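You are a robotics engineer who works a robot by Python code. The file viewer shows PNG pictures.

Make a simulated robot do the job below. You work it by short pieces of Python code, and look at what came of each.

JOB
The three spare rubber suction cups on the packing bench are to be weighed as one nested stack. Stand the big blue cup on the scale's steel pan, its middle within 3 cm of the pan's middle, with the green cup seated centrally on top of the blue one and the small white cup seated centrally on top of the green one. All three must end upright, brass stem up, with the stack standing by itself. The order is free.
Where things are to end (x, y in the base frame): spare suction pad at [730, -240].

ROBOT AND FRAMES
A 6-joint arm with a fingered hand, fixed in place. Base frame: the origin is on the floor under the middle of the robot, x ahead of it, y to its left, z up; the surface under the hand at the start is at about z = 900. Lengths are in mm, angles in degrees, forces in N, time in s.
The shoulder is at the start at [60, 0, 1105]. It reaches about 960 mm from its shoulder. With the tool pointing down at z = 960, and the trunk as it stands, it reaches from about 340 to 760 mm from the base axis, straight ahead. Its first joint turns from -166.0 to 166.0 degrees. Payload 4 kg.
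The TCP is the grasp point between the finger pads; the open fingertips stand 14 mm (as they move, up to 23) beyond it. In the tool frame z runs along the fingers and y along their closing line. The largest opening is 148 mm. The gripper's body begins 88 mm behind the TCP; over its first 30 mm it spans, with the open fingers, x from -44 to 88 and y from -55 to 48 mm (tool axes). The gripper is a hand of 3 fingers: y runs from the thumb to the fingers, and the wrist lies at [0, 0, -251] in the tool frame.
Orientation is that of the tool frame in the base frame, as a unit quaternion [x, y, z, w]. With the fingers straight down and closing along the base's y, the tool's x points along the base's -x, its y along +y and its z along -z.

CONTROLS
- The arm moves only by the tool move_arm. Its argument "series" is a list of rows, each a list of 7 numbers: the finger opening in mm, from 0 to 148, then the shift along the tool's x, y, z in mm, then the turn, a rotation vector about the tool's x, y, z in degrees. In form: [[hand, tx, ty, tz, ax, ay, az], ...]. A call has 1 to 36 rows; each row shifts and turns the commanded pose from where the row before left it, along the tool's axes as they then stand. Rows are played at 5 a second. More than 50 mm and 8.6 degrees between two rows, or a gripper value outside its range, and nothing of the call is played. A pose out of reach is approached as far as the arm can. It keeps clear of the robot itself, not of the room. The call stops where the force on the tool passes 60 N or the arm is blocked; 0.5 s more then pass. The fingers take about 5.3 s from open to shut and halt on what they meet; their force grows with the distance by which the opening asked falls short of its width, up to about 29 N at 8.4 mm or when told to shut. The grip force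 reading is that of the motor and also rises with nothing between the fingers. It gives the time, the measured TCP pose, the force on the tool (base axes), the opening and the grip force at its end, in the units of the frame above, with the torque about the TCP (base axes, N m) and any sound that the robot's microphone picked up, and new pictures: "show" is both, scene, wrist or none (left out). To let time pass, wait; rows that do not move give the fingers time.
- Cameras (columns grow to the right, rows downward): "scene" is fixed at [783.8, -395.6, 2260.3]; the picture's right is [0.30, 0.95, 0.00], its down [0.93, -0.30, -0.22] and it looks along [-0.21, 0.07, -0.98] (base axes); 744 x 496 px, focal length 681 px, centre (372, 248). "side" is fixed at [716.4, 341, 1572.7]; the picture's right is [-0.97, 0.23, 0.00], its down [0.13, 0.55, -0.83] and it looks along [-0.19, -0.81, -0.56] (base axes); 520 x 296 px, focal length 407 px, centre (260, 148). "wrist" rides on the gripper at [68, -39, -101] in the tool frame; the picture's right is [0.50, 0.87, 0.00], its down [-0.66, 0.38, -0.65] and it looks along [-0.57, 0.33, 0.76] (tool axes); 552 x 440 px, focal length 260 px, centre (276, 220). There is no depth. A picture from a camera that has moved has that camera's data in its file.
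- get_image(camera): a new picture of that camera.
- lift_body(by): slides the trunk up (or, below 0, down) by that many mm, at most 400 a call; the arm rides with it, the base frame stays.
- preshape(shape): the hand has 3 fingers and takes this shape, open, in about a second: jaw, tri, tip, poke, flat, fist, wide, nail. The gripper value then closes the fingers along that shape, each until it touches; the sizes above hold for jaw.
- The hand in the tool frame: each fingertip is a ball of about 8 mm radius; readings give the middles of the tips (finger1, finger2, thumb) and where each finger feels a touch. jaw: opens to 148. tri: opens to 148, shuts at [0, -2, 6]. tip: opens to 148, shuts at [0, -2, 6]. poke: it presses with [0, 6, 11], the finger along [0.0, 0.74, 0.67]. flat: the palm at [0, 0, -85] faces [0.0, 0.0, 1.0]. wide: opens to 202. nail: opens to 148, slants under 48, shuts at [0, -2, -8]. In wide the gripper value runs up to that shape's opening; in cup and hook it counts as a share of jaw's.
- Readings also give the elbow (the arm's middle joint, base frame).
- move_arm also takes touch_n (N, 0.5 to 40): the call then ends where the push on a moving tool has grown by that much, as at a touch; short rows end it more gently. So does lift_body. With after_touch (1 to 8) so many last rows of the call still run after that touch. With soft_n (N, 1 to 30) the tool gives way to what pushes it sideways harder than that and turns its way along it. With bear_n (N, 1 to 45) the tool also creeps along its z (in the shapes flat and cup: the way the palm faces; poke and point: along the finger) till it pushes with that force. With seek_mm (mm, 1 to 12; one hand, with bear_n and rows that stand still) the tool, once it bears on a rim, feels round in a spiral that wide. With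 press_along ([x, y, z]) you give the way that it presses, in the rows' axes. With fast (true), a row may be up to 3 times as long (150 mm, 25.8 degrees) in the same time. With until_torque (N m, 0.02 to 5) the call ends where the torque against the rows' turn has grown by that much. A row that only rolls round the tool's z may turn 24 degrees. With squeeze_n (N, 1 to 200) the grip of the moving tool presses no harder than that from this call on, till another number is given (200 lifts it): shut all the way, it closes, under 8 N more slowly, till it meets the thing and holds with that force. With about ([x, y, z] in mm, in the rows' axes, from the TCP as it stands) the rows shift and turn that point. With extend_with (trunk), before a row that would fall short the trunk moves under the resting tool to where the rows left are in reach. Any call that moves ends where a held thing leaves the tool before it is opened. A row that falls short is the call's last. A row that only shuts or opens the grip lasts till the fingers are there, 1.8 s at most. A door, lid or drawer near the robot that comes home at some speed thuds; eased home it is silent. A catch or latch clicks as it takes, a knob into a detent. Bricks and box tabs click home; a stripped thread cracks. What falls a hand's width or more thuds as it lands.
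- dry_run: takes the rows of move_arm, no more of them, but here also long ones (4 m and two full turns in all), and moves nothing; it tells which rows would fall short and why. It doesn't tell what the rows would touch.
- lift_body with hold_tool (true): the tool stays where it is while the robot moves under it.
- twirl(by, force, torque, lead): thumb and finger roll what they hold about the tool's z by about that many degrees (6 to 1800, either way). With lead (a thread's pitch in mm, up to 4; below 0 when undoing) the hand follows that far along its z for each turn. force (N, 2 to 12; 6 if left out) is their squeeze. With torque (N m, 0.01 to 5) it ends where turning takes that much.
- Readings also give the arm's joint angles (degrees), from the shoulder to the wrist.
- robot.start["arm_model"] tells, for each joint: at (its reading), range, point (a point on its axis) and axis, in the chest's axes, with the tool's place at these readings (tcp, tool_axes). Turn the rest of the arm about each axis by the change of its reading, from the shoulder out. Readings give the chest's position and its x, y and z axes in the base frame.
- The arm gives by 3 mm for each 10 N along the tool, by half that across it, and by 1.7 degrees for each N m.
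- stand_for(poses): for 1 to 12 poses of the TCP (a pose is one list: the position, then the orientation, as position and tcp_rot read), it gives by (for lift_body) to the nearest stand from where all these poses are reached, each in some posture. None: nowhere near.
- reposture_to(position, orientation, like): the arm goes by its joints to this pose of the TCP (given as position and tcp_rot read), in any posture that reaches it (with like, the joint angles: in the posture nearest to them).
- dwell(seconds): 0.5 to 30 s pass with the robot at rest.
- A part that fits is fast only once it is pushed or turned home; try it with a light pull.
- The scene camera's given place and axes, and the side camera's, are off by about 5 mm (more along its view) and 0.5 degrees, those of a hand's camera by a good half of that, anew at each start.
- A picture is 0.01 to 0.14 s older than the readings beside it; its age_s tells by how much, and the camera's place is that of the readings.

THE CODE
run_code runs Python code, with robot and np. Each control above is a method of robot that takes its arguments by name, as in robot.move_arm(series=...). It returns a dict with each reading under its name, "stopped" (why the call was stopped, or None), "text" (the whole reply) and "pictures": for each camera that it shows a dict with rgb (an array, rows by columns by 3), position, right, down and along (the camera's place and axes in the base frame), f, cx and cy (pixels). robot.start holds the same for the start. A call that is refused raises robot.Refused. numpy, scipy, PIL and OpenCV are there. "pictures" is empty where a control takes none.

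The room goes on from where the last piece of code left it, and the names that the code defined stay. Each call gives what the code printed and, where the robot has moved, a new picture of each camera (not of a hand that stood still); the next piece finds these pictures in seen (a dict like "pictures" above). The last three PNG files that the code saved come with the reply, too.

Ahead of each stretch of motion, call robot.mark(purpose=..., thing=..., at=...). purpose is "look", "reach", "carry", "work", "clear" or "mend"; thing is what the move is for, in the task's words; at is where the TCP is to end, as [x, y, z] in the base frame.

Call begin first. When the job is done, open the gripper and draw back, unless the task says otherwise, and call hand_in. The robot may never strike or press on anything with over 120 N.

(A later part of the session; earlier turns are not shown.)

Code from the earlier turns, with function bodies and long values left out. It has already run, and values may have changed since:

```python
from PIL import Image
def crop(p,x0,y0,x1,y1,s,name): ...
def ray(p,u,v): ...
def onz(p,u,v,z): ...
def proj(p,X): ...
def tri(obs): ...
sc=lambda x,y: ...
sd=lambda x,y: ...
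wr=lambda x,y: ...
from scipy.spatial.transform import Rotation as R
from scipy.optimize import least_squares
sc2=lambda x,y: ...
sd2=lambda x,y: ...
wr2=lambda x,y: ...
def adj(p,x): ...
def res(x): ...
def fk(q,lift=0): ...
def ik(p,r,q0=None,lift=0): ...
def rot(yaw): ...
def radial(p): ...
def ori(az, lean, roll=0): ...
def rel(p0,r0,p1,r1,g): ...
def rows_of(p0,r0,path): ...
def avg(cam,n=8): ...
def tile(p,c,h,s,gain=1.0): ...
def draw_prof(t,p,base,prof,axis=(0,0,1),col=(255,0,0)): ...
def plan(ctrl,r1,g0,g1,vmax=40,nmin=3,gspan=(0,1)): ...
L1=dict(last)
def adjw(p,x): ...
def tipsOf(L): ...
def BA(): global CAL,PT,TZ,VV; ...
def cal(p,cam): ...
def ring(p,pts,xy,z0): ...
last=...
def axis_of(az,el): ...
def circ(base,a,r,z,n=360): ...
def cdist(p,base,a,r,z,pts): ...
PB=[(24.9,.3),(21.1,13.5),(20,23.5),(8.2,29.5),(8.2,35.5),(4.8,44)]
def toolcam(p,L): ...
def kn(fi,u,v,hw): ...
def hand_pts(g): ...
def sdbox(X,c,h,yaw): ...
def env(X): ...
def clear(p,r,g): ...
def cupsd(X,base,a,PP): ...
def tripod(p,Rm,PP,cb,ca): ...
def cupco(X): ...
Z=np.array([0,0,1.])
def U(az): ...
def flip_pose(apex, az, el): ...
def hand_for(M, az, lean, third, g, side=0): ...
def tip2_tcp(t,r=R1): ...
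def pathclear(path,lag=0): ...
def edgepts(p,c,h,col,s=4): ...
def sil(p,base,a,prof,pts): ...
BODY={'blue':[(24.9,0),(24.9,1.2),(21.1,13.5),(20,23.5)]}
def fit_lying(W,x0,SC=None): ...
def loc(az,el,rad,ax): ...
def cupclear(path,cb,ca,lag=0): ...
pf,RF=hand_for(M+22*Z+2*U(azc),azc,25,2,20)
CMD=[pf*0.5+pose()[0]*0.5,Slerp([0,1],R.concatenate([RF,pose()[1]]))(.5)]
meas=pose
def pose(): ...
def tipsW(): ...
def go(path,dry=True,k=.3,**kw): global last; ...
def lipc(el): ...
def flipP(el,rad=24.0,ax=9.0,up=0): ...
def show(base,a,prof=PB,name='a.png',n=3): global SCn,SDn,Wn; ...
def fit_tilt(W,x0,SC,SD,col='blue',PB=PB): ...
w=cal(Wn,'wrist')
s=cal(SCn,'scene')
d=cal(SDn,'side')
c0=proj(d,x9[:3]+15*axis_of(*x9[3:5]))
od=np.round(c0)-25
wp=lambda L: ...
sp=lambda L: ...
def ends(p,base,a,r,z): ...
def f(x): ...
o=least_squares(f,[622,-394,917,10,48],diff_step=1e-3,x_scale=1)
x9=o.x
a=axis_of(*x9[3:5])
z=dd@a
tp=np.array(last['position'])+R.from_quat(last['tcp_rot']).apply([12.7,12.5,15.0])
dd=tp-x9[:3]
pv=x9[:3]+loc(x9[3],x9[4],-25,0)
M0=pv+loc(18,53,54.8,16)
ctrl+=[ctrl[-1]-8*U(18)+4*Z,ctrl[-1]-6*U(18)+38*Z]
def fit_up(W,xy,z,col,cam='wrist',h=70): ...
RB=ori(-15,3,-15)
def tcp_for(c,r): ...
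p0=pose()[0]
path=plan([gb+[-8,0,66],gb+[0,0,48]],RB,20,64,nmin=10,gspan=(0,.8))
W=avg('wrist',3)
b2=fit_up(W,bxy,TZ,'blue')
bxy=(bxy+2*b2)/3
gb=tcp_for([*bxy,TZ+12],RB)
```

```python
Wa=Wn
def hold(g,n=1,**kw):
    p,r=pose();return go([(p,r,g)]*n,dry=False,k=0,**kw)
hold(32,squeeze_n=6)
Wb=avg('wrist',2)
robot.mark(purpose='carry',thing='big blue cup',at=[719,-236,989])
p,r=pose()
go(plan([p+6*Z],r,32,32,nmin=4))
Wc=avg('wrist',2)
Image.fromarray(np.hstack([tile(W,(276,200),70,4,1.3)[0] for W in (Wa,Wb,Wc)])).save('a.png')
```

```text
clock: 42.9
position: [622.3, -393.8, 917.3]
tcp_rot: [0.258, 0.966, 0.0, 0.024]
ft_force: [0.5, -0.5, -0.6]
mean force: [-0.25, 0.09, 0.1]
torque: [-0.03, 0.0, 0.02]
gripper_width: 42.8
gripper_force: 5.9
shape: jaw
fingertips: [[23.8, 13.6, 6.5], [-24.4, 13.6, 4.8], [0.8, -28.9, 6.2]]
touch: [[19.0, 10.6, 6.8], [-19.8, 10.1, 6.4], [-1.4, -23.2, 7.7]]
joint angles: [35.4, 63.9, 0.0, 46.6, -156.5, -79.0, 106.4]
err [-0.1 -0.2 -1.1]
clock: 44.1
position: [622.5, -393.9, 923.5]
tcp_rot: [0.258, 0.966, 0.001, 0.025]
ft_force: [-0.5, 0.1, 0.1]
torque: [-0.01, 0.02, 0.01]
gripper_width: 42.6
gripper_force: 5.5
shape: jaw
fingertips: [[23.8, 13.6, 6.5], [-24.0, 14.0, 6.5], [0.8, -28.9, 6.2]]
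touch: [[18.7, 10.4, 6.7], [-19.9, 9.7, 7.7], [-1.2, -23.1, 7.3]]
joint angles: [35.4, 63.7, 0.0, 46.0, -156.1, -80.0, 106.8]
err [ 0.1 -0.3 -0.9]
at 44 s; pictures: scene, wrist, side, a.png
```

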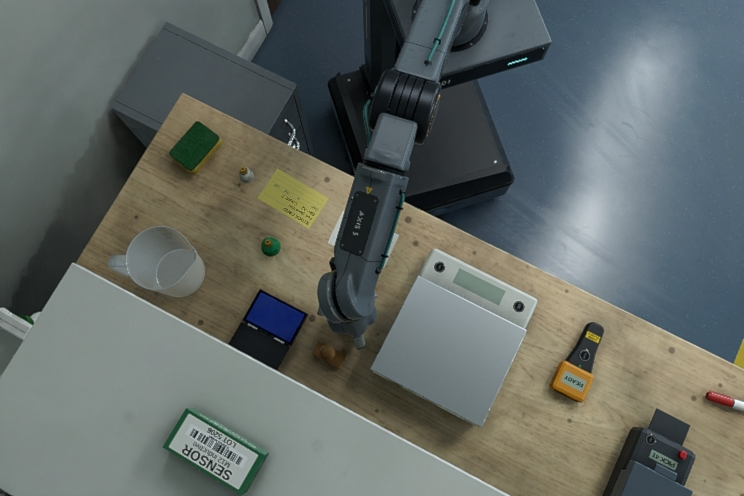

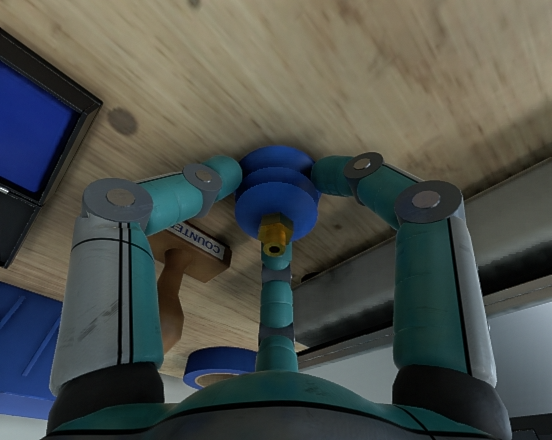

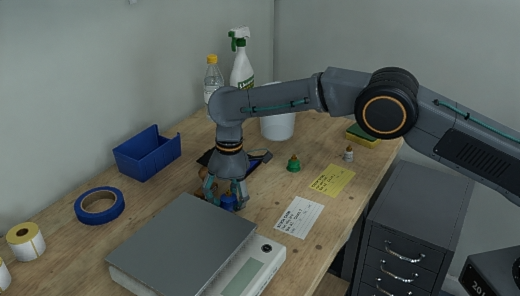

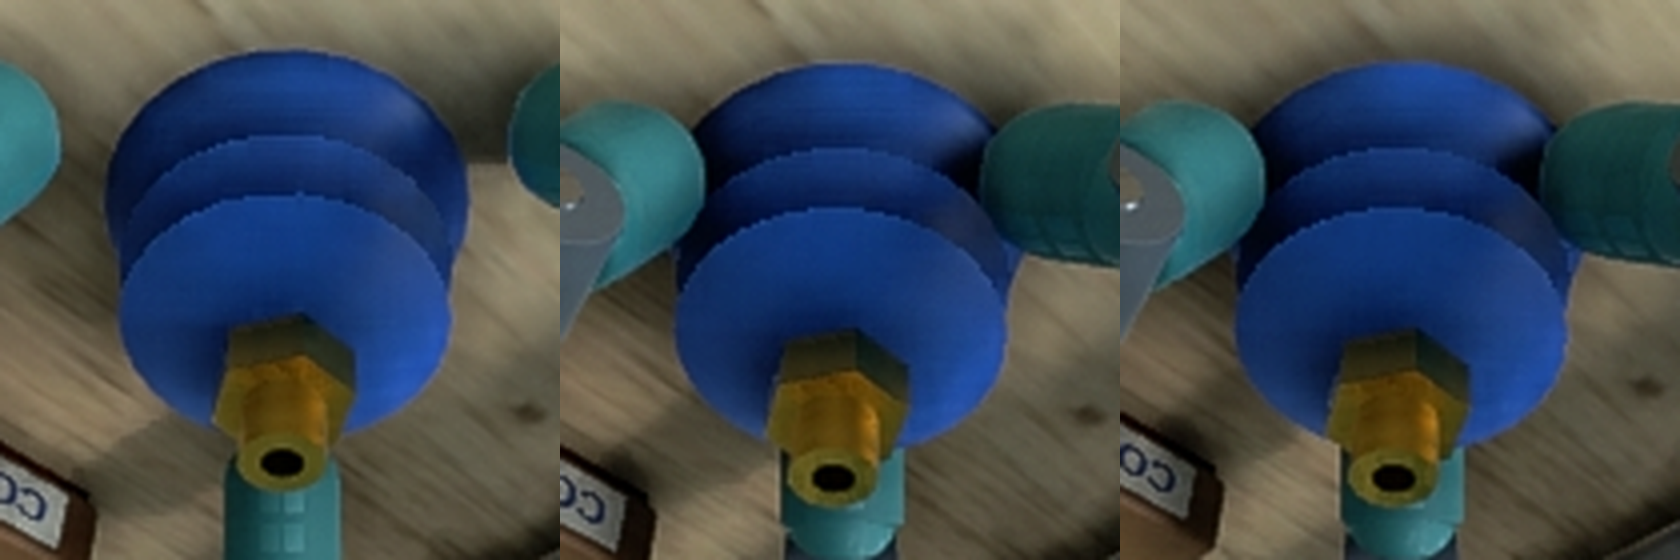

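```python
last=robot.lift_body(by=50);print(last['text'])
CMD[0]=CMD[0]+50*Z;print(meas()[0]-CMD[0])
if not last['stopped'] and last['gripper_width']>41.5:
    CMD[0]=.6*CMD[0]+.4*meas()[0]
    TXY=np.array([720.,-236.5])
    pl=tcp_for([*TXY,971.3+12.5],RB);p,r=pose()
    path=plan([[p[0],p[1],1022],[pl[0],pl[1],1022],pl+7*Z],RB,32,32,vmax=22);print(pathclear(path))
    go(path)
    show(np.r_[TXY,978],Z)
    Image.fromarray(np.hstack([tile(W,(276,200),70,4,1.3)[0] for W in (Wc,Wn)])).save('b.png')
```

```text
clock: 45.2
position: [621.9, -393.8, 974.1]
tcp_rot: [0.258, 0.966, 0.0, 0.024]
ft_force: [0.1, 0.1, -0.8]
torque: [0.0, -0.02, 0.03]
gripper_width: 42.2
gripper_force: 6.6
shape: jaw
fingertips: [[25.4, 12.7, 6.5], [-24.0, 14.0, 6.5], [-0.2, -29.6, 4.8]]
touch: [[20.0, 10.4, 7.0], [-18.8, 10.5, 6.9], [-0.8, -23.2, 6.7]]
joint angles: [35.4, 63.6, 0.0, 46.3, -156.3, -79.7, 106.7]
elbow: [359.2, -215.0, 1297.3]
trunk travel left (down, up): [-586.0, 4.0]
chest position: [1.0, -0.2, 1154.7]
chest axes: [[1.0, 0.0, -0.0008], [0.0, 1.0, 0.0005], [0.0008, -0.0005, 1.0]]
[-0.53523823 -0.12950708 -0.04510565]
{'scale': 10.9, 'table': 61.7, 'stamp': 44.2, 'ink': 79.5}
clock: 48.5
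position: [722.3, -238.1, 997.0]
tcp_rot: [0.259, 0.966, 0.0, 0.024]
ft_force: [0.4, -0.4, -0.7]
torque: [-0.01, 0.0, 0.0]
gripper_width: 42.0
gripper_force: 5.9
shape: jaw
fingertips: [[25.4, 12.7, 6.5], [-24.0, 14.0, 6.5], [0.3, -28.2, 5.5]]
touch: [[19.4, 10.3, 7.5], [-19.2, 9.2, 6.8], [-0.6, -22.6, 7.1]]
joint angles: [19.9, 67.1, 0.0, 34.4, -153.1, -90.2, 126.6]
err [ 2.6 -1.7  0.2]
at 48 s; pictures: scene, wrist, side, a.png, b.png
```

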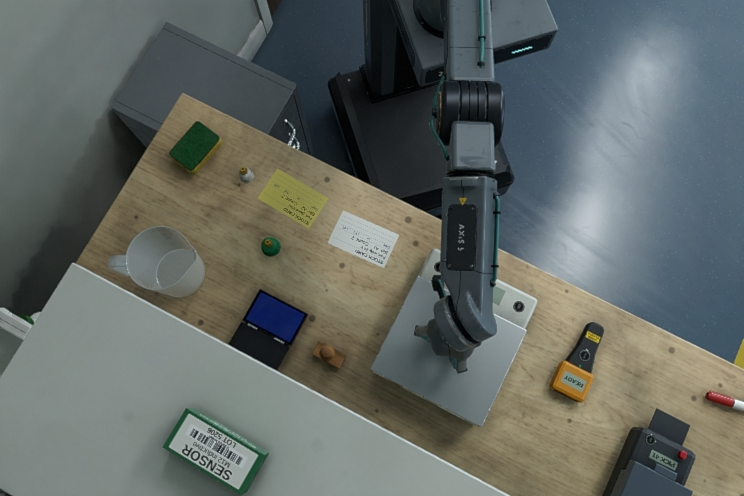

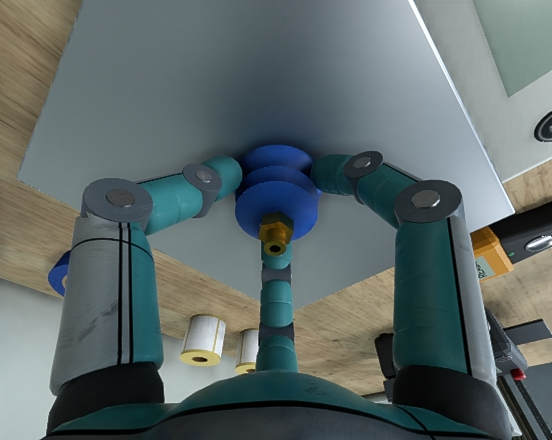

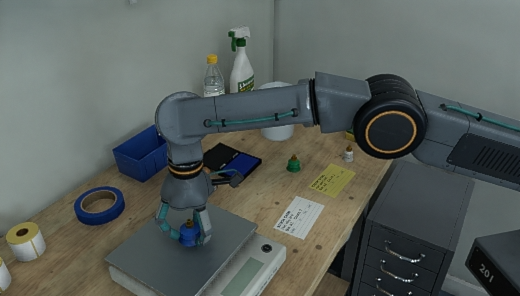

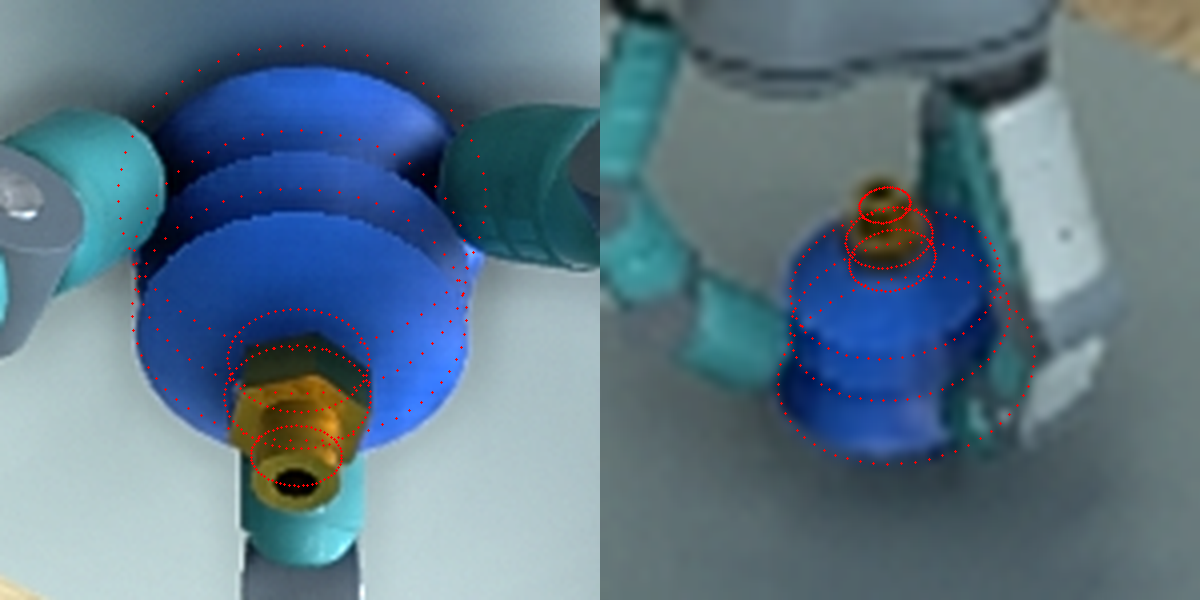

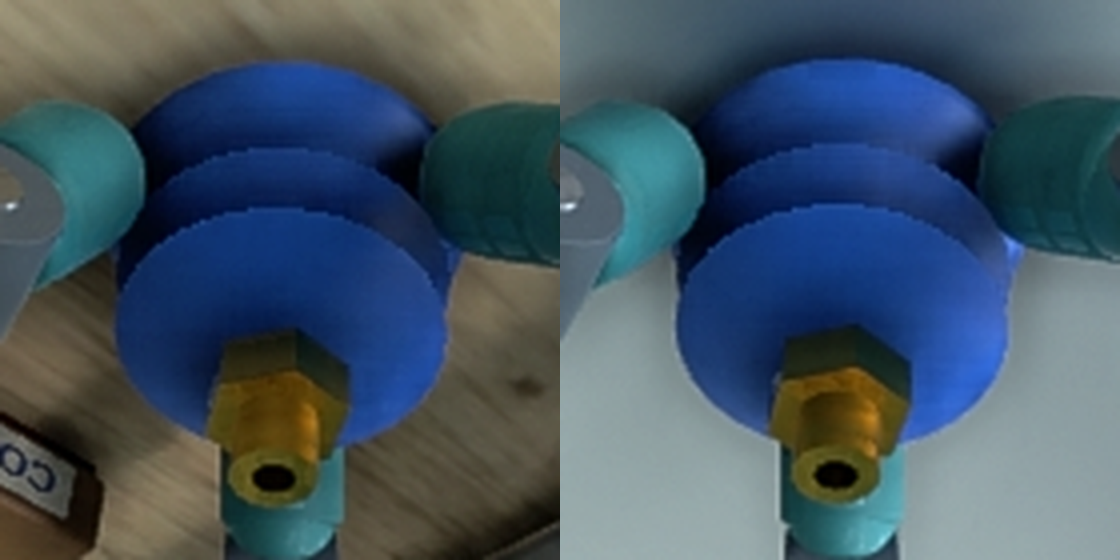

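```python
p,r=pose()
go([(p-Z*d,r,32) for d in np.arange(1.5,11,1.2)],touch_n=1.5);print(tipsW())
```

```text
clock: 50.7
position: [718.1, -236.6, 989.0]
tcp_rot: [0.258, 0.966, 0.0, 0.025]
ft_force: [0.5, -0.2, 0.6]
torque: [-0.04, 0.02, -0.01]
gripper_width: 41.9
gripper_force: 5.7
shape: jaw
fingertips: [[25.4, 12.7, 6.5], [-24.0, 14.0, 6.5], [0.1, -29.2, 4.6]]
touch: [[20.9, 9.7, 6.8], [-20.7, 10.6, 6.5], [-1.4, -23.0, 6.6]]
joint angles: [19.8, 66.6, 0.0, 36.8, -154.2, -87.6, 125.6]
stopped in row 8: the force on the tool changed by as much as was asked; the commanded pose now lies on the row's line, as far along as the tool got
[[ 702.8 -213.   981.4]
 [ 746.2 -236.5  983.8]
 [ 703.7 -261.9  984. ]]
at 51 s; pictures: scene, wrist, side
```

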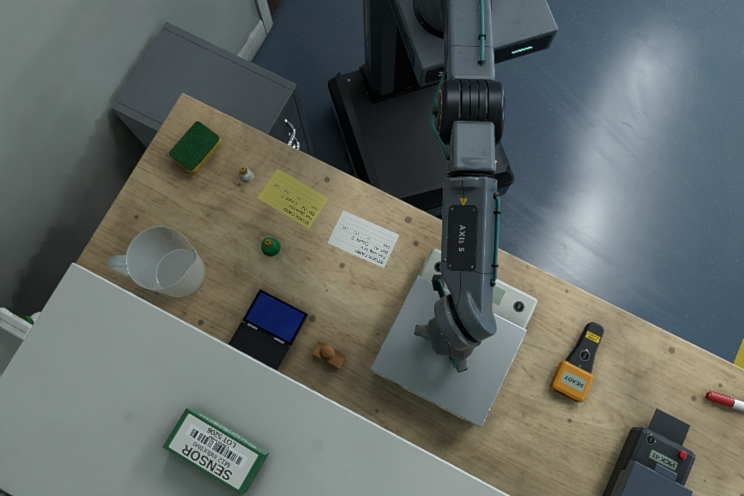

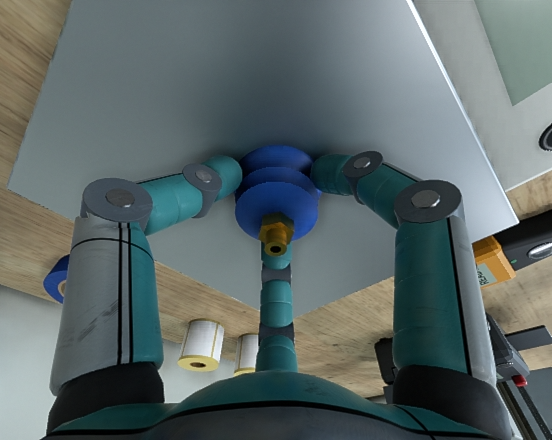

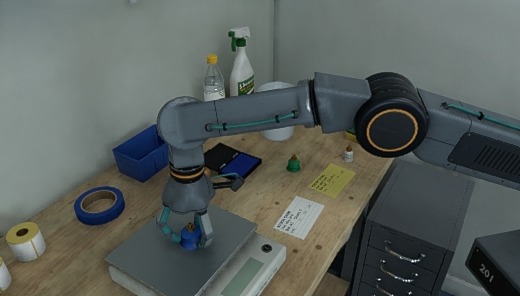

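```python
CMD[0]=np.array([719.3,-236.8,989.0])
robot.mark(purpose='clear',thing='big blue cup',at=[716,-238,1045])
hold(58)
Wrel=avg('wrist',3);Lrel=dict(last);fit_up(Wrel,[721,-237],971,'blue')
RC=ori(-15,4,-15)
gxy=PT['green tip'][:2].copy();gg=tcp_for([*gxy,TZ+12],RC);p,r=pose()
path=plan([p+[0,0,55],p+[-8,-6,85],gg+[0,0,150],gg+[0,0,52]],RC,58,54,vmax=42,gspan=(.6,.61))
print(len(path),pathclear(path),cupclear(path,np.array([721,-237,971]),Z)[:10])
robot.mark(purpose='reach',thing='green cup',at=gg.round(1).tolist())
go(path)
PG=[(20,.3),(17,13.5),(16,23.5),(8.2,29.5),(8.2,35.5),(4.8,44)]
BODY['green']=[(20,0),(20,1.2),(17,13.5),(16,23.5)]
show(np.r_[gxy,TZ],Z,PG,n=4);g2=fit_up(Wn,gxy,TZ,'green')
fit_up(SCn,[721,-237],971,'blue','scene',25);fit_up(SDn,[721,-237],971,'blue','side',25)
Wg=Wn;SCb=SCn;SDb=SDn
t=tile(Wg,proj(cal(Wg,'wrist'),[*gxy,TZ+20]),50,9,1.3);print(t[1]);Image.fromarray(t[0]).save('b.png')
```

```text
clock: 51.8
position: [718.0, -236.4, 988.8]
tcp_rot: [0.259, 0.966, 0.0, 0.024]
ft_force: [0.4, 0.3, 1.2]
mean force: [0.55, -0.47, 0.91]
torque: [0.03, 0.0, 0.01]
gripper_width: 58.8
gripper_force: 0.1
shape: jaw
fingertips: [[31.5, 18.7, 5.6], [-32.0, 18.7, 6.3], [0.2, -37.1, 5.7]]
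touch: [[35.1, 13.7, 14.6], -, -]
joint angles: [19.8, 66.6, 0.0, 36.8, -154.1, -87.7, 125.6]
err [-1.3  0.4 -0.2]
wrist [ 7.198e+02 -2.353e+02  4.000e-01] 0.38
19 {'scale': 6.9, 'table': 54.6, 'stamp': 123.7, 'ink': 73.3} [7, 9, 20, 33, 43, 52, 75, 106, 139, 173]
clock: 55.9
position: [423.3, -510.2, 966.4]
tcp_rot: [0.261, 0.965, 0.004, 0.037]
ft_force: [0.1, 0.1, 0.7]
torque: [-0.02, -0.04, 0.02]
gripper_width: 54.1
gripper_force: 0.1
shape: jaw
fingertips: [[29.9, 16.3, 4.4], [-30.1, 16.7, 5.8], [-0.6, -35.1, 5.6]]
joint angles: [55.7, 52.2, 0.0, 72.5, -159.7, -61.1, 78.7]
err [-0.4 -2.  -4.3]
wrist [ 423.9 -506.7   -0.8] 0.17
scene [ 7.194e+02 -2.359e+02 -4.000e-01] 0.06
side [ 7.189e+02 -2.363e+02  1.000e-01] 0.17
(226, 109, 9)
at 56 s; pictures: scene, wrist, side, a.png, b.png
```

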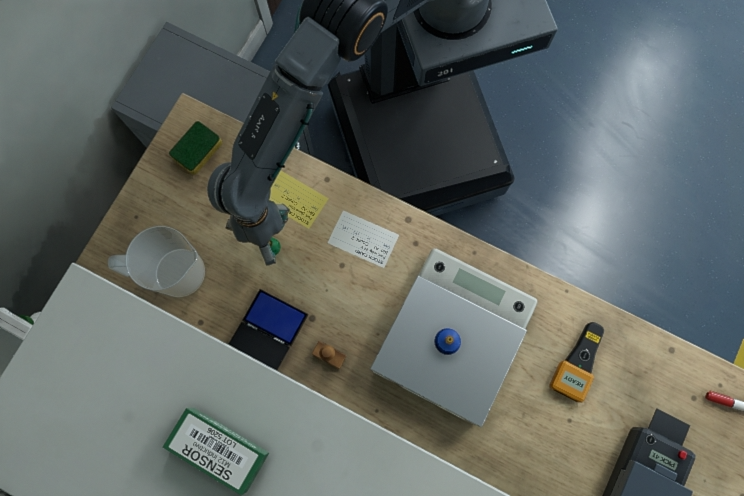

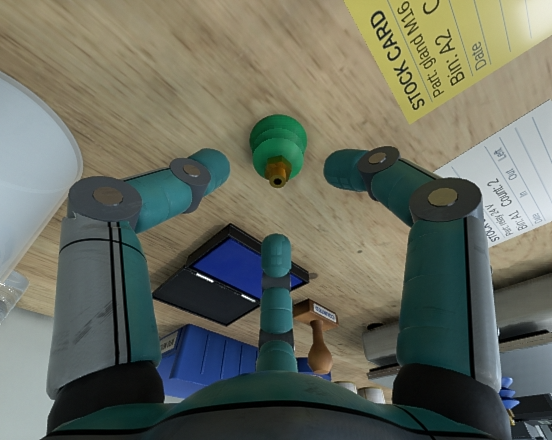

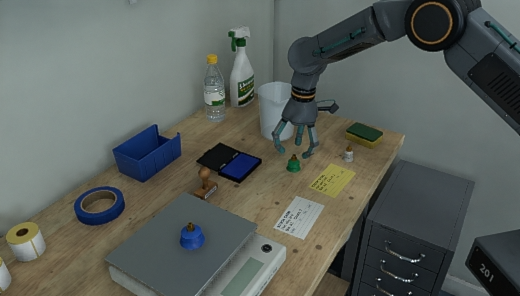

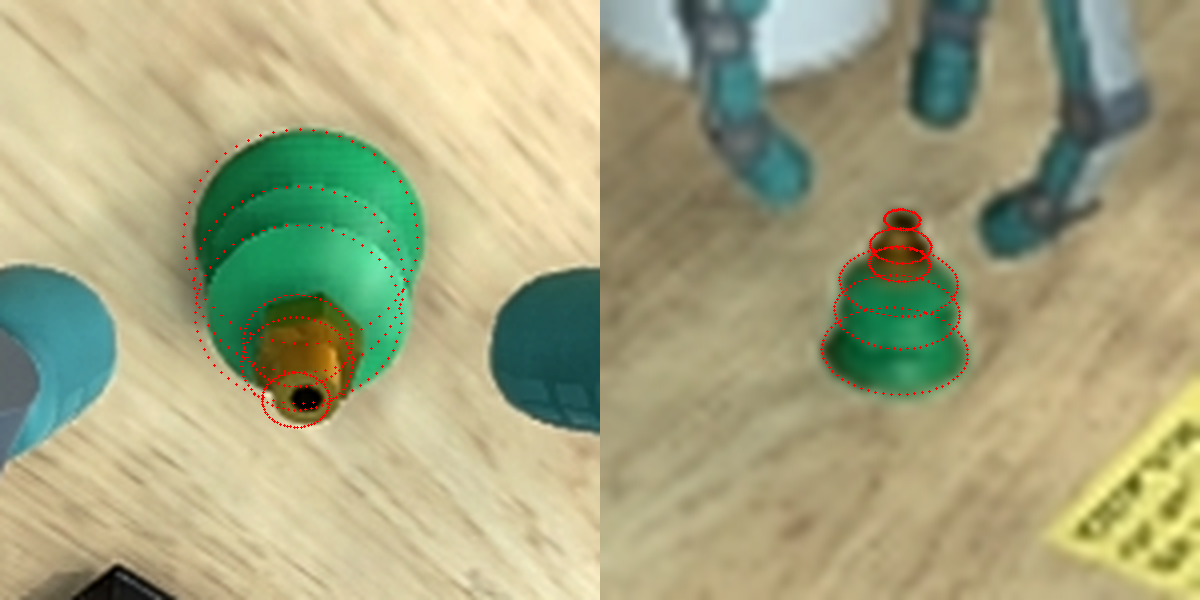

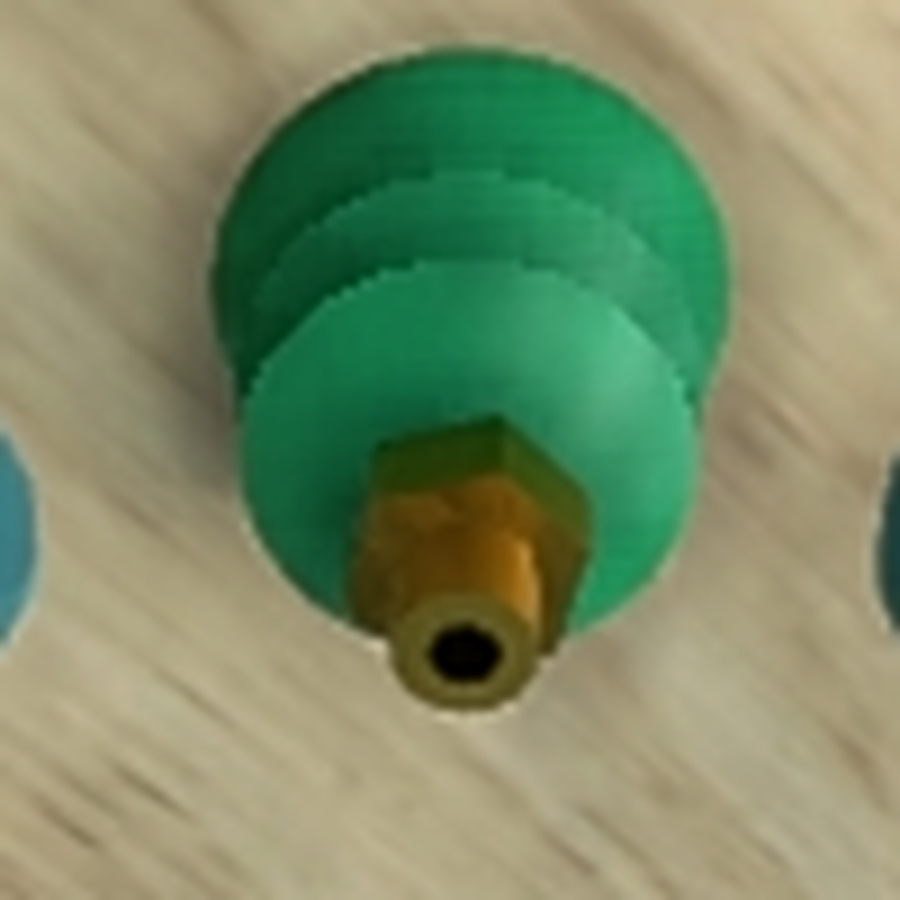

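```python
CMD[0]=(CMD[0]+meas()[0])/2
gxy=np.array([424.,-507.0]);gg=tcp_for([*gxy,TZ+12.5],RC)
go(plan([gg],RC,54,54,vmax=10),touch_n=3);print(tipsW())
Wa=avg('wrist',3);ga=fit_up(Wa,gxy,TZ,'green');La=dict(last)
print('tips centre',tipsW().mean(0))
if not last['stopped'] and np.linalg.norm(tipsW().mean(0)[:2]-ga)<3.5 and abs(tipsW().mean(0)[2]-TZ-12.5)<2.5:
    hold(24,squeeze_n=6);Wb=avg('wrist',2)
    robot.mark(purpose='carry',thing='green cup',at=[719,-236,1013])
    p,r=pose();go(plan([p+8*Z],r,24,24,nmin=4))
    Wc=avg('wrist',2);Lc=dict(last)
    Image.fromarray(np.hstack([tile(W,(276,200),70,4,1.3)[0] for W in (Wa,Wb,Wc)])).save('a.png')
```

```text
clock: 58.4
position: [423.0, -504.7, 920.6]
tcp_rot: [0.26, 0.965, -0.001, 0.038]
ft_force: [0.0, 0.4, -0.5]
torque: [0.02, -0.01, -0.02]
gripper_width: 54.1
gripper_force: 0.0
shape: jaw
fingertips: [[29.9, 16.3, 4.4], [-30.1, 16.7, 5.8], [-0.6, -35.1, 5.6]]
joint angles: [55.3, 55.9, 0.0, 74.5, -162.0, -54.1, 76.9]
err [-0.6  2.2  1.4]
[[ 405.7 -475.7  914.3]
 [ 457.7 -505.5  917.3]
 [ 406.3 -535.5  914.4]]
wrist [ 424.6 -506.3   -1.2] 0.18
tips centre [ 423.23333333 -505.56666667  915.33333333]
clock: 59.7
position: [423.0, -504.9, 920.6]
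tcp_rot: [0.261, 0.965, -0.001, 0.037]
ft_force: [0.1, -0.2, -0.4]
mean force: [-0.11, 0.2, 0.15]
torque: [0.01, -0.02, -0.01]
gripper_width: 30.3
gripper_force: 4.4
shape: jaw
fingertips: [[19.8, 10.9, 5.9], [-20.8, 12.9, 6.0], [-0.8, -22.3, 6.2]]
touch: [[15.4, 7.3, 7.6], [-16.5, 8.8, 6.9], [-1.4, -15.3, 7.0]]
joint angles: [55.3, 55.8, 0.0, 74.5, -162.0, -54.1, 76.9]
err [-0.4  1.3  1. ]
clock: 61.0
position: [423.5, -504.2, 928.4]
tcp_rot: [0.261, 0.965, -0.001, 0.037]
ft_force: [-0.6, -0.8, -0.7]
torque: [-0.05, -0.01, 0.01]
gripper_width: 30.5
gripper_force: 4.3
shape: jaw
fingertips: [[19.7, 11.6, 5.8], [-20.9, 12.2, 5.6], [-0.8, -22.3, 6.2]]
touch: [[14.7, 8.2, 7.7], [-16.7, 8.7, 6.2], [-0.9, -16.3, 7.2]]
joint angles: [55.3, 55.0, 0.0, 74.8, -161.9, -54.8, 77.2]
err [0.1 2.  0.8]
at 61 s; pictures: scene, wrist, side, a.png
```

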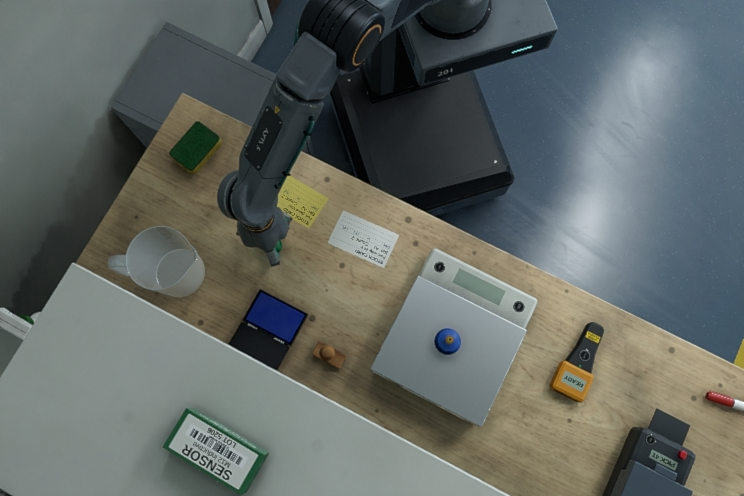

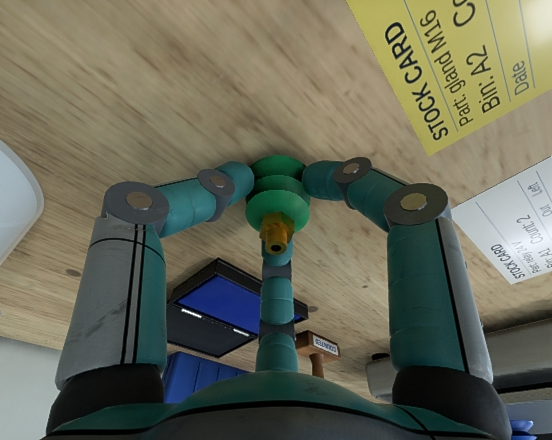

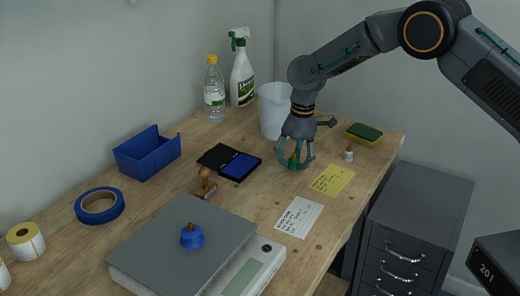

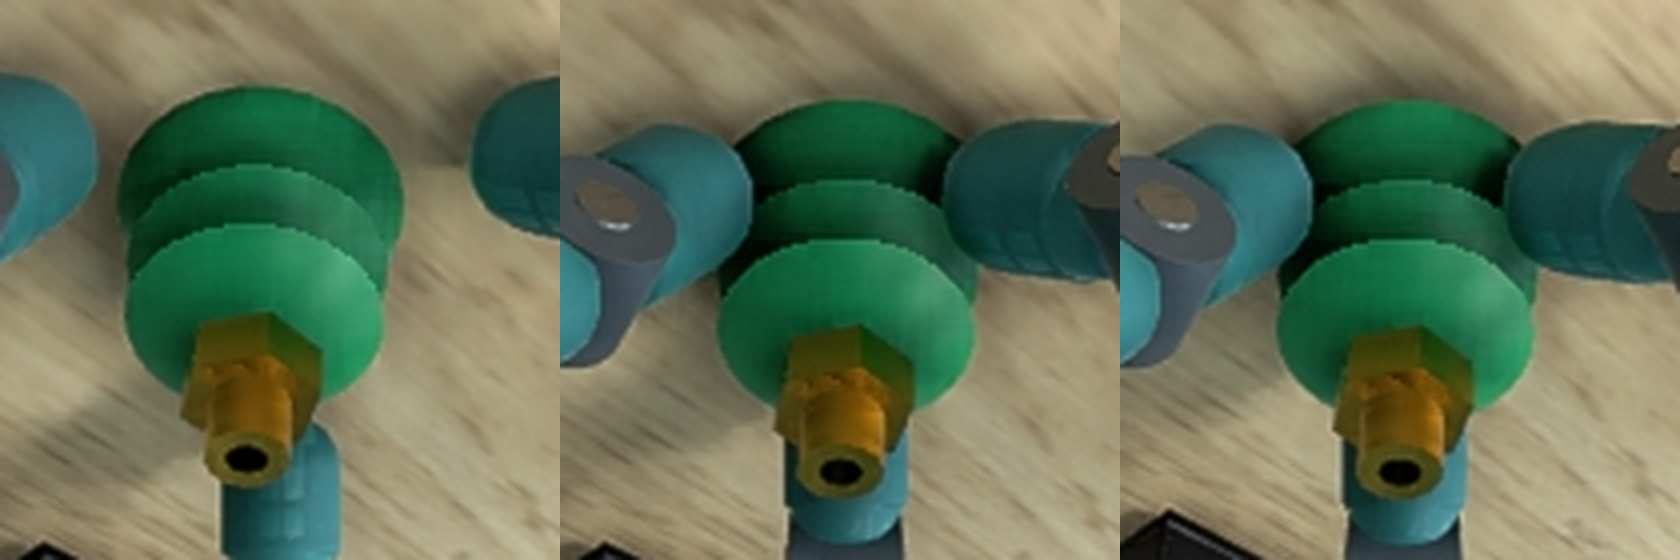

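```python
BXY=np.array([719.4,-235.9]);ZP=971.0
p,r=pose()
pl=np.array([BXY[0]-1.2,BXY[1],ZP+44+6+20])
path=plan([[p[0],p[1],1060],[pl[0]-5,pl[1]-5,1075],pl],RC,24,24,vmax=32);print(len(path),pathclear(path))
go(path)
def fit_free(views,x0,col,BP=None,tilt=False):
    D=[]
    for W,cam in views:
        w=cal(W,cam);D.append((w,edgepts(W,proj(w,np.array(x0)+[0,0,12]),70 if cam=='wrist' else 25,col)))
    def f(x):
        a=np.array([x[3],x[4],1]);a/=np.linalg.norm(a)
        return np.concatenate([sil(w,x[:3],a,BODY[col],pts)+.3 for w,pts in D]+[x[3:5]*(10 if tilt else 1000)])
    o=least_squares(f,[*x0,0,0],loss='soft_l1',f_scale=.5);o=least_squares(f,o.x,loss='cauchy',f_scale=.4)
    print(col,o.x.round(2),np.median(np.abs(o.fun)).round(2));return o.x
def show2(items,c,n=4,name='a.png',new=True):
    global Wn,SCn,SDn
    if new: Wn=avg('wrist',n);SCn=avg('scene',n);SDn=avg('side',n)
    ims=[];raw=[]
    for p,h,s in((cal(Wn,'wrist'),80,4),(cal(SDn,'side'),32,10)):
        t=tile(p,proj(p,c),h,s,1.4);raw.append(t[0].copy())
        for b,pr,col in items: draw_prof(t,p,b,pr,Z,col)
        ims.append(t[0])
    Image.fromarray(np.vstack([np.hstack(raw),np.hstack(ims)])).save(name)
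gb_=np.r_[BXY,ZP+50]
show2([(np.r_[BXY,ZP],PB,(255,0,0)),(gb_,PG,(255,255,0))],gb_+[0,0,3])
fit_up(Wn,BXY,ZP+50,'green');fit_up(Wn,BXY,ZP,'blue');fit_up(SDn,BXY,ZP+50,'green','side',25);fit_up(SDn,BXY,ZP,'blue','side',25);print(tipsW().mean(0))
```

```text
23 {'scale': 55.0, 'table': 15.1, 'stamp': 130.6, 'ink': 60.5}
clock: 66.5
position: [719.2, -234.0, 1040.6]
tcp_rot: [0.257, 0.966, 0.002, 0.035]
ft_force: [-0.6, 0.1, 0.4]
torque: [-0.01, -0.02, 0.0]
gripper_width: 30.4
gripper_force: 3.9
shape: jaw
fingertips: [[19.7, 11.2, 4.4], [-20.9, 12.2, 5.6], [-0.8, -22.3, 6.2]]
touch: [[14.5, 8.0, 7.5], [-17.3, 8.8, 6.6], [-0.2, -16.9, 6.7]]
joint angles: [19.8, 62.7, 0.0, 35.9, -151.9, -92.2, 127.3]
err [ 1.   1.9 -0.4]
wrist [ 722.  -232.7   -0.8] 1.82
wrist [ 7.211e+02 -2.349e+02  4.000e-01] 0.19
side [ 7.202e+02 -2.333e+02 -5.000e-01] 0.32
side [ 719.1 -235.5    0. ] 0.12
[ 720.33333333 -234.1        1035.26666667]
at 67 s; pictures: scene, wrist, side, a.png
```

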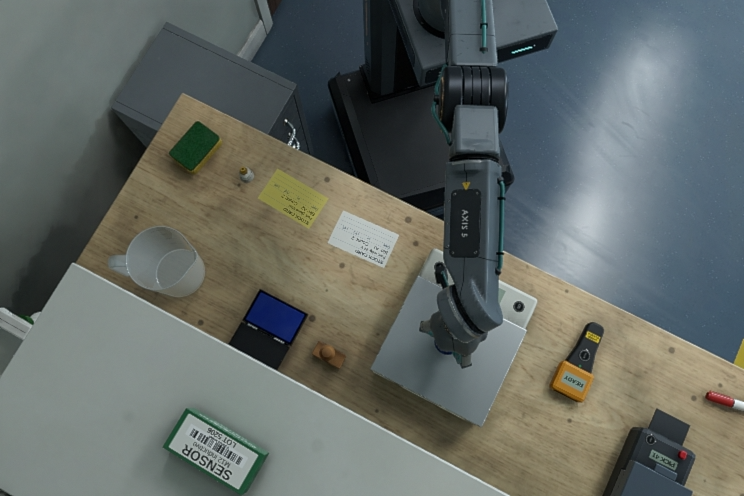

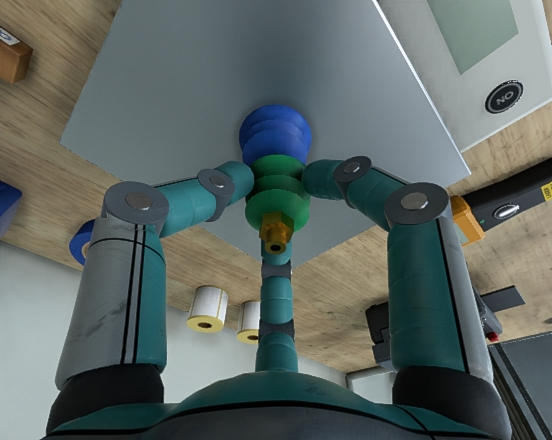

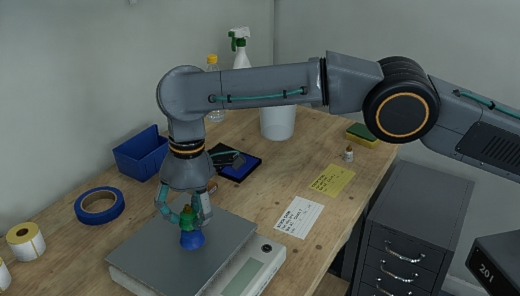

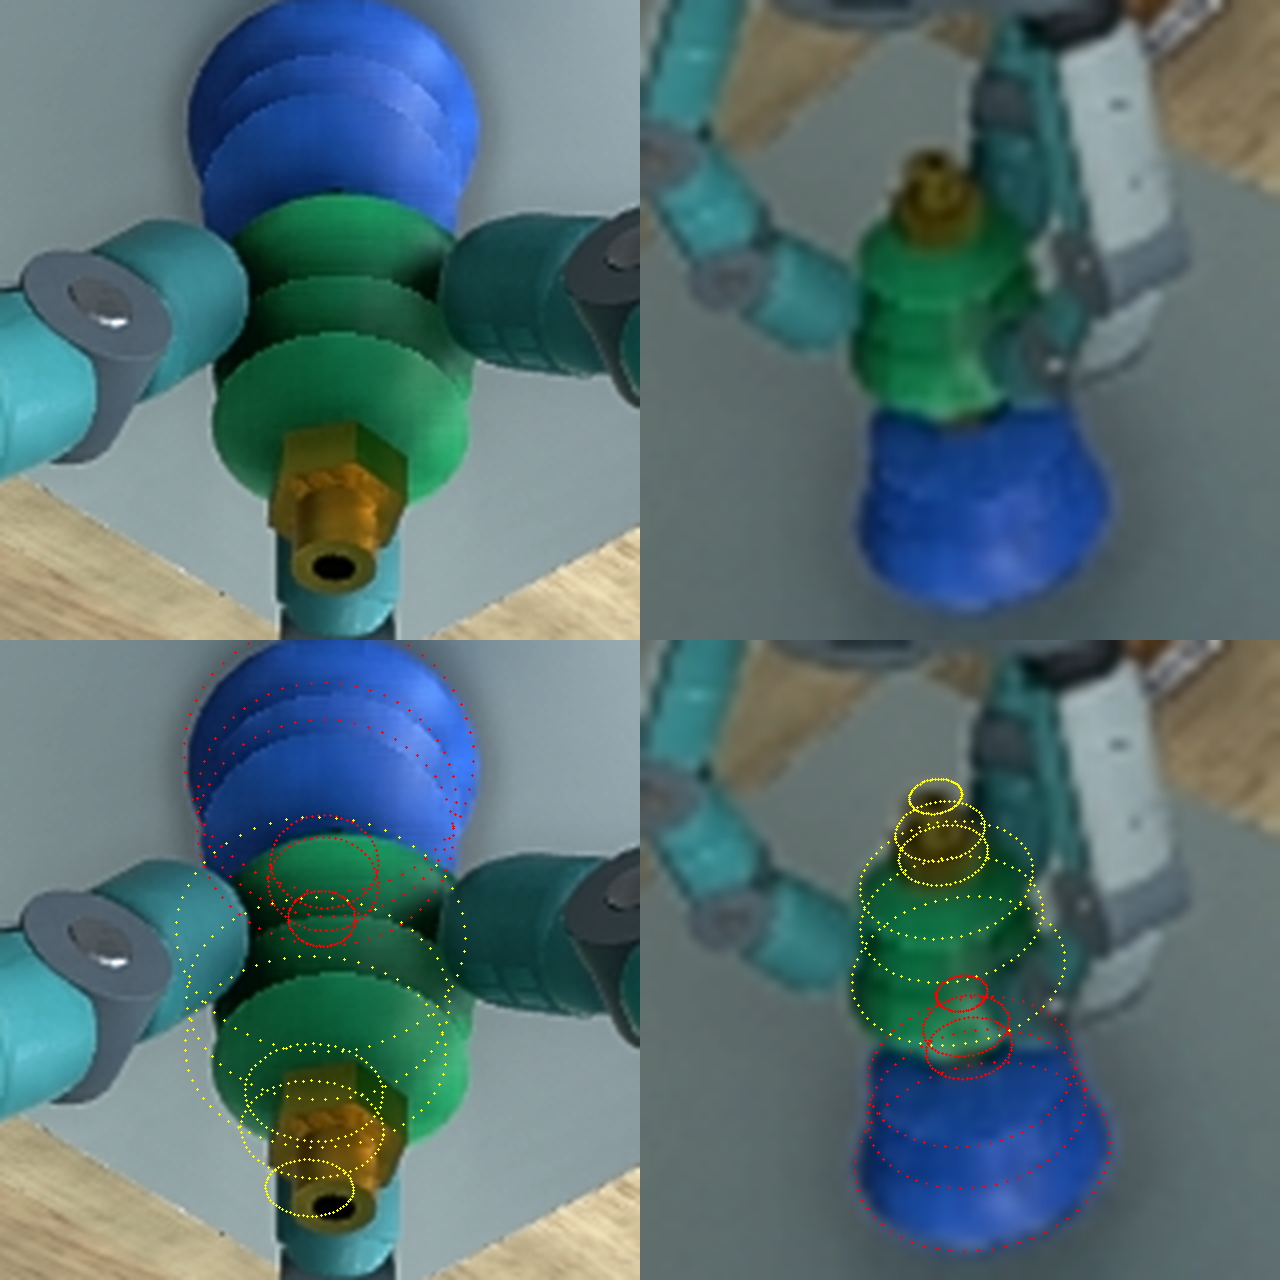

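```python
p,r=pose()
go(plan([p+[-1,-2.3,-3],p+[-1,-2.3,-13]],r,24,24,nmin=5),touch_n=2,k=0)
def align(top,bot,zt,zb,PT_,PB_):
    show2([(np.r_[BXY,zb],PB_,(255,0,0)),(np.r_[BXY,zt],PT_,(255,255,0))],np.r_[BXY,zt+3])
    a=fit_up(Wn,BXY,zt,top)-fit_up(Wn,BXY,zb,bot);b=fit_up(SDn,BXY,zt,top,'side',25)-fit_up(SDn,BXY,zb,bot,'side',25)
    print('offset wrist',a.round(1),'side',b.round(1))
align('green','blue',ZP+37,ZP,PG,PB)
```

```text
clock: 68.1
position: [717.8, -237.2, 1027.3]
tcp_rot: [0.257, 0.966, 0.003, 0.036]
ft_force: [0.1, -0.6, -0.4]
torque: [0.0, 0.03, 0.01]
gripper_width: 29.9
gripper_force: 4.6
shape: jaw
fingertips: [[19.8, 12.4, 6.1], [-20.9, 12.2, 5.6], [-0.8, -22.3, 6.2]]
touch: [[15.3, 8.1, 7.4], [-16.6, 8.7, 7.4], [-0.6, -16.2, 6.8]]
joint angles: [20.1, 62.5, 0.0, 38.5, -153.1, -89.1, 125.8]
err [ 0.3  0.4 -0.6]
wrist [ 7.206e+02 -2.347e+02 -5.000e-01] 1.94
wrist [ 7.206e+02 -2.347e+02  2.000e-01] 0.23
side [ 7.182e+02 -2.380e+02 -7.000e-01] 0.32
side [ 7.190e+02 -2.352e+02 -1.000e-01] 0.16
offset wrist [-0.1 -0.1] side [-0.8 -2.8]
at 68 s; pictures: scene, wrist, side, a.png
```

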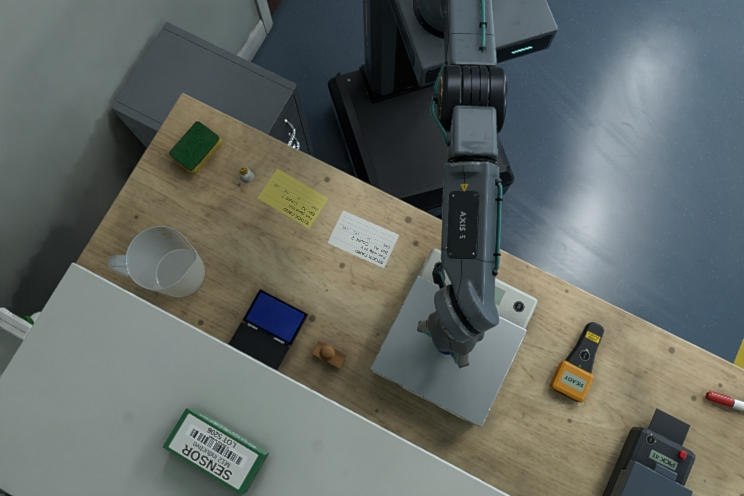

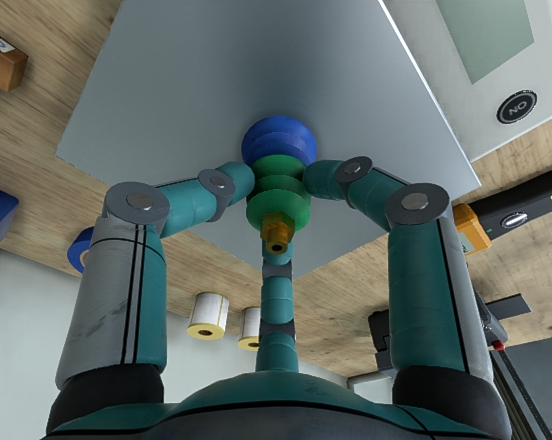

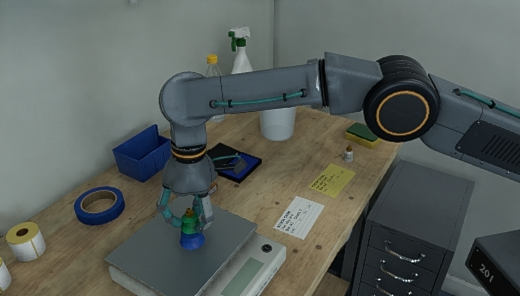

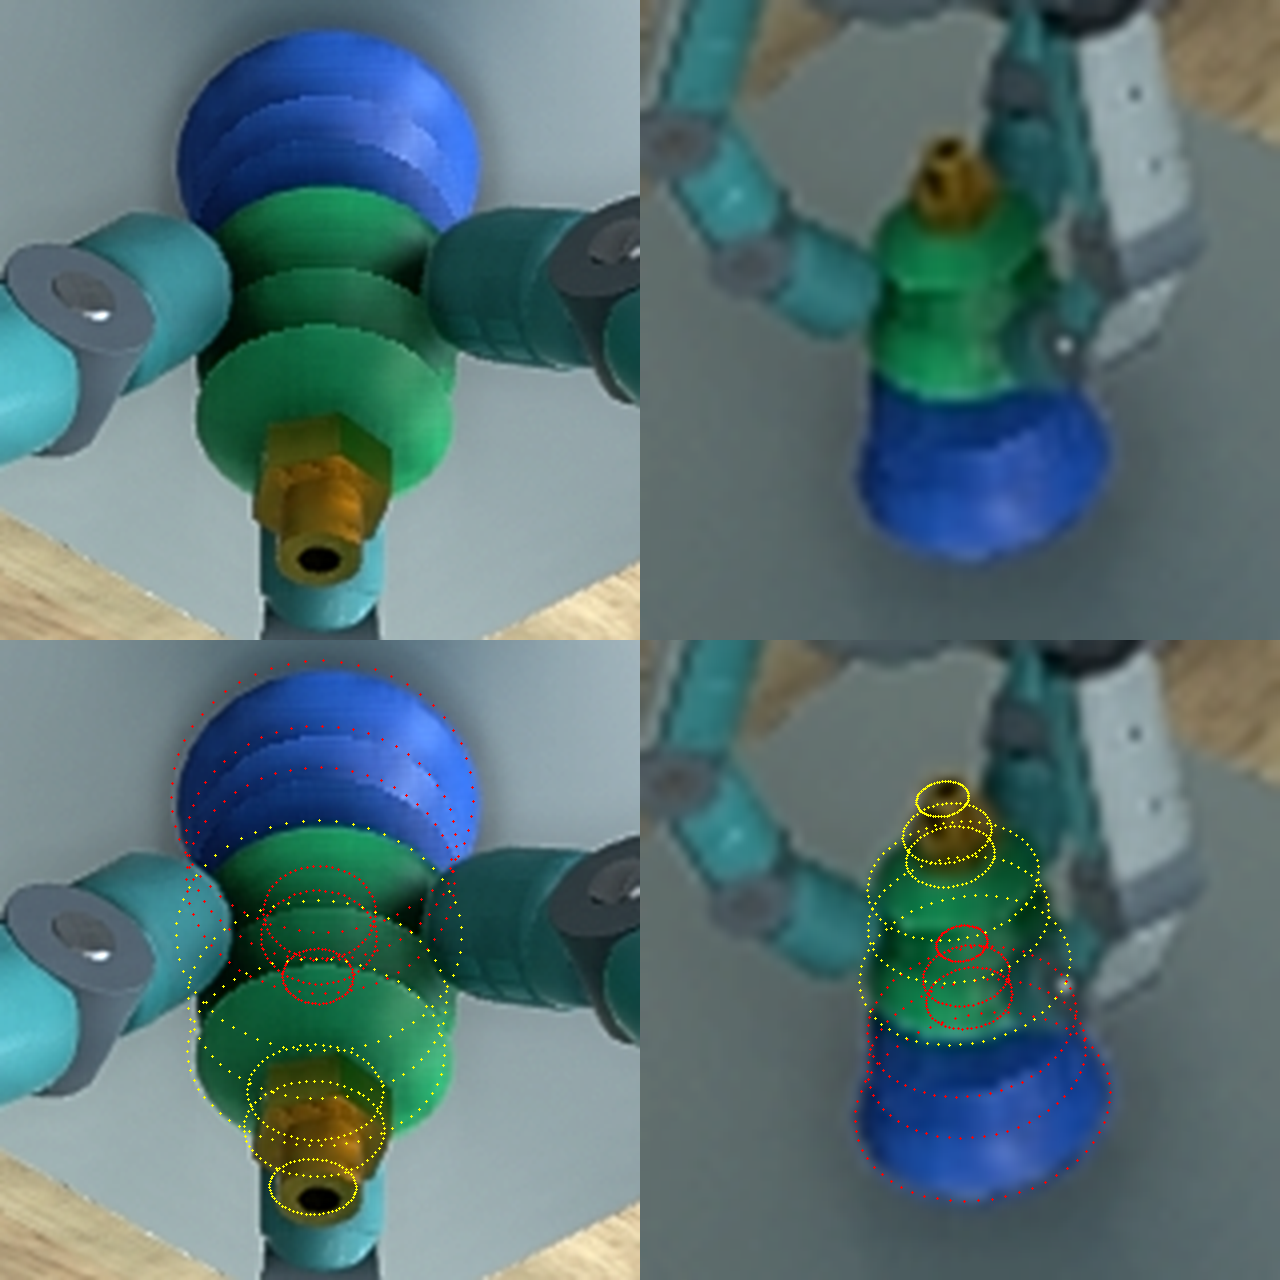

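```python
p,r=pose()
go([(p+[min(d/4,1)*.6,min(d/4,1)*.3,-d],r,24) for d in np.arange(1.5,20,1.5)],touch_n=1.5,k=0);print(tipsW())
zt=last['position'][2]-19.7;print(zt-ZP)
align('green','blue',zt,ZP,PG,PB)
```

```text
clock: 70.8
position: [717.6, -238.2, 1016.7]
tcp_rot: [0.257, 0.966, 0.002, 0.036]
ft_force: [-0.2, -0.2, -0.9]
torque: [-0.01, -0.02, 0.03]
gripper_width: 30.0
gripper_force: 4.3
shape: jaw
fingertips: [[19.8, 12.4, 6.1], [-20.9, 12.2, 5.6], [-0.8, -22.3, 6.2]]
touch: [[14.7, 8.8, 7.2], [-16.9, 9.0, 7.0], [-0.8, -15.8, 6.8]]
joint angles: [20.1, 63.4, 0.0, 38.9, -153.8, -87.5, 125.2]
stopped in row 11: the force on the tool changed by as much as was asked; the commanded pose now lies on the row's line, as far along as the tool got
[[ 707.  -217.7 1009.5]
 [ 742.1 -238.1 1012.8]
 [ 707.7 -258.  1010.1]]
26.0
wrist [ 720.4 -234.3   -1. ] 1.29
wrist [ 7.198e+02 -2.338e+02  2.000e-01] 0.27
side [ 7.196e+02 -2.385e+02 -7.000e-01] 0.47
side [ 7.188e+02 -2.351e+02 -2.000e-01] 0.15
offset wrist [ 0.5 -0.5] side [ 0.7 -3.4]
at 71 s; pictures: scene, wrist, side, a.png
```

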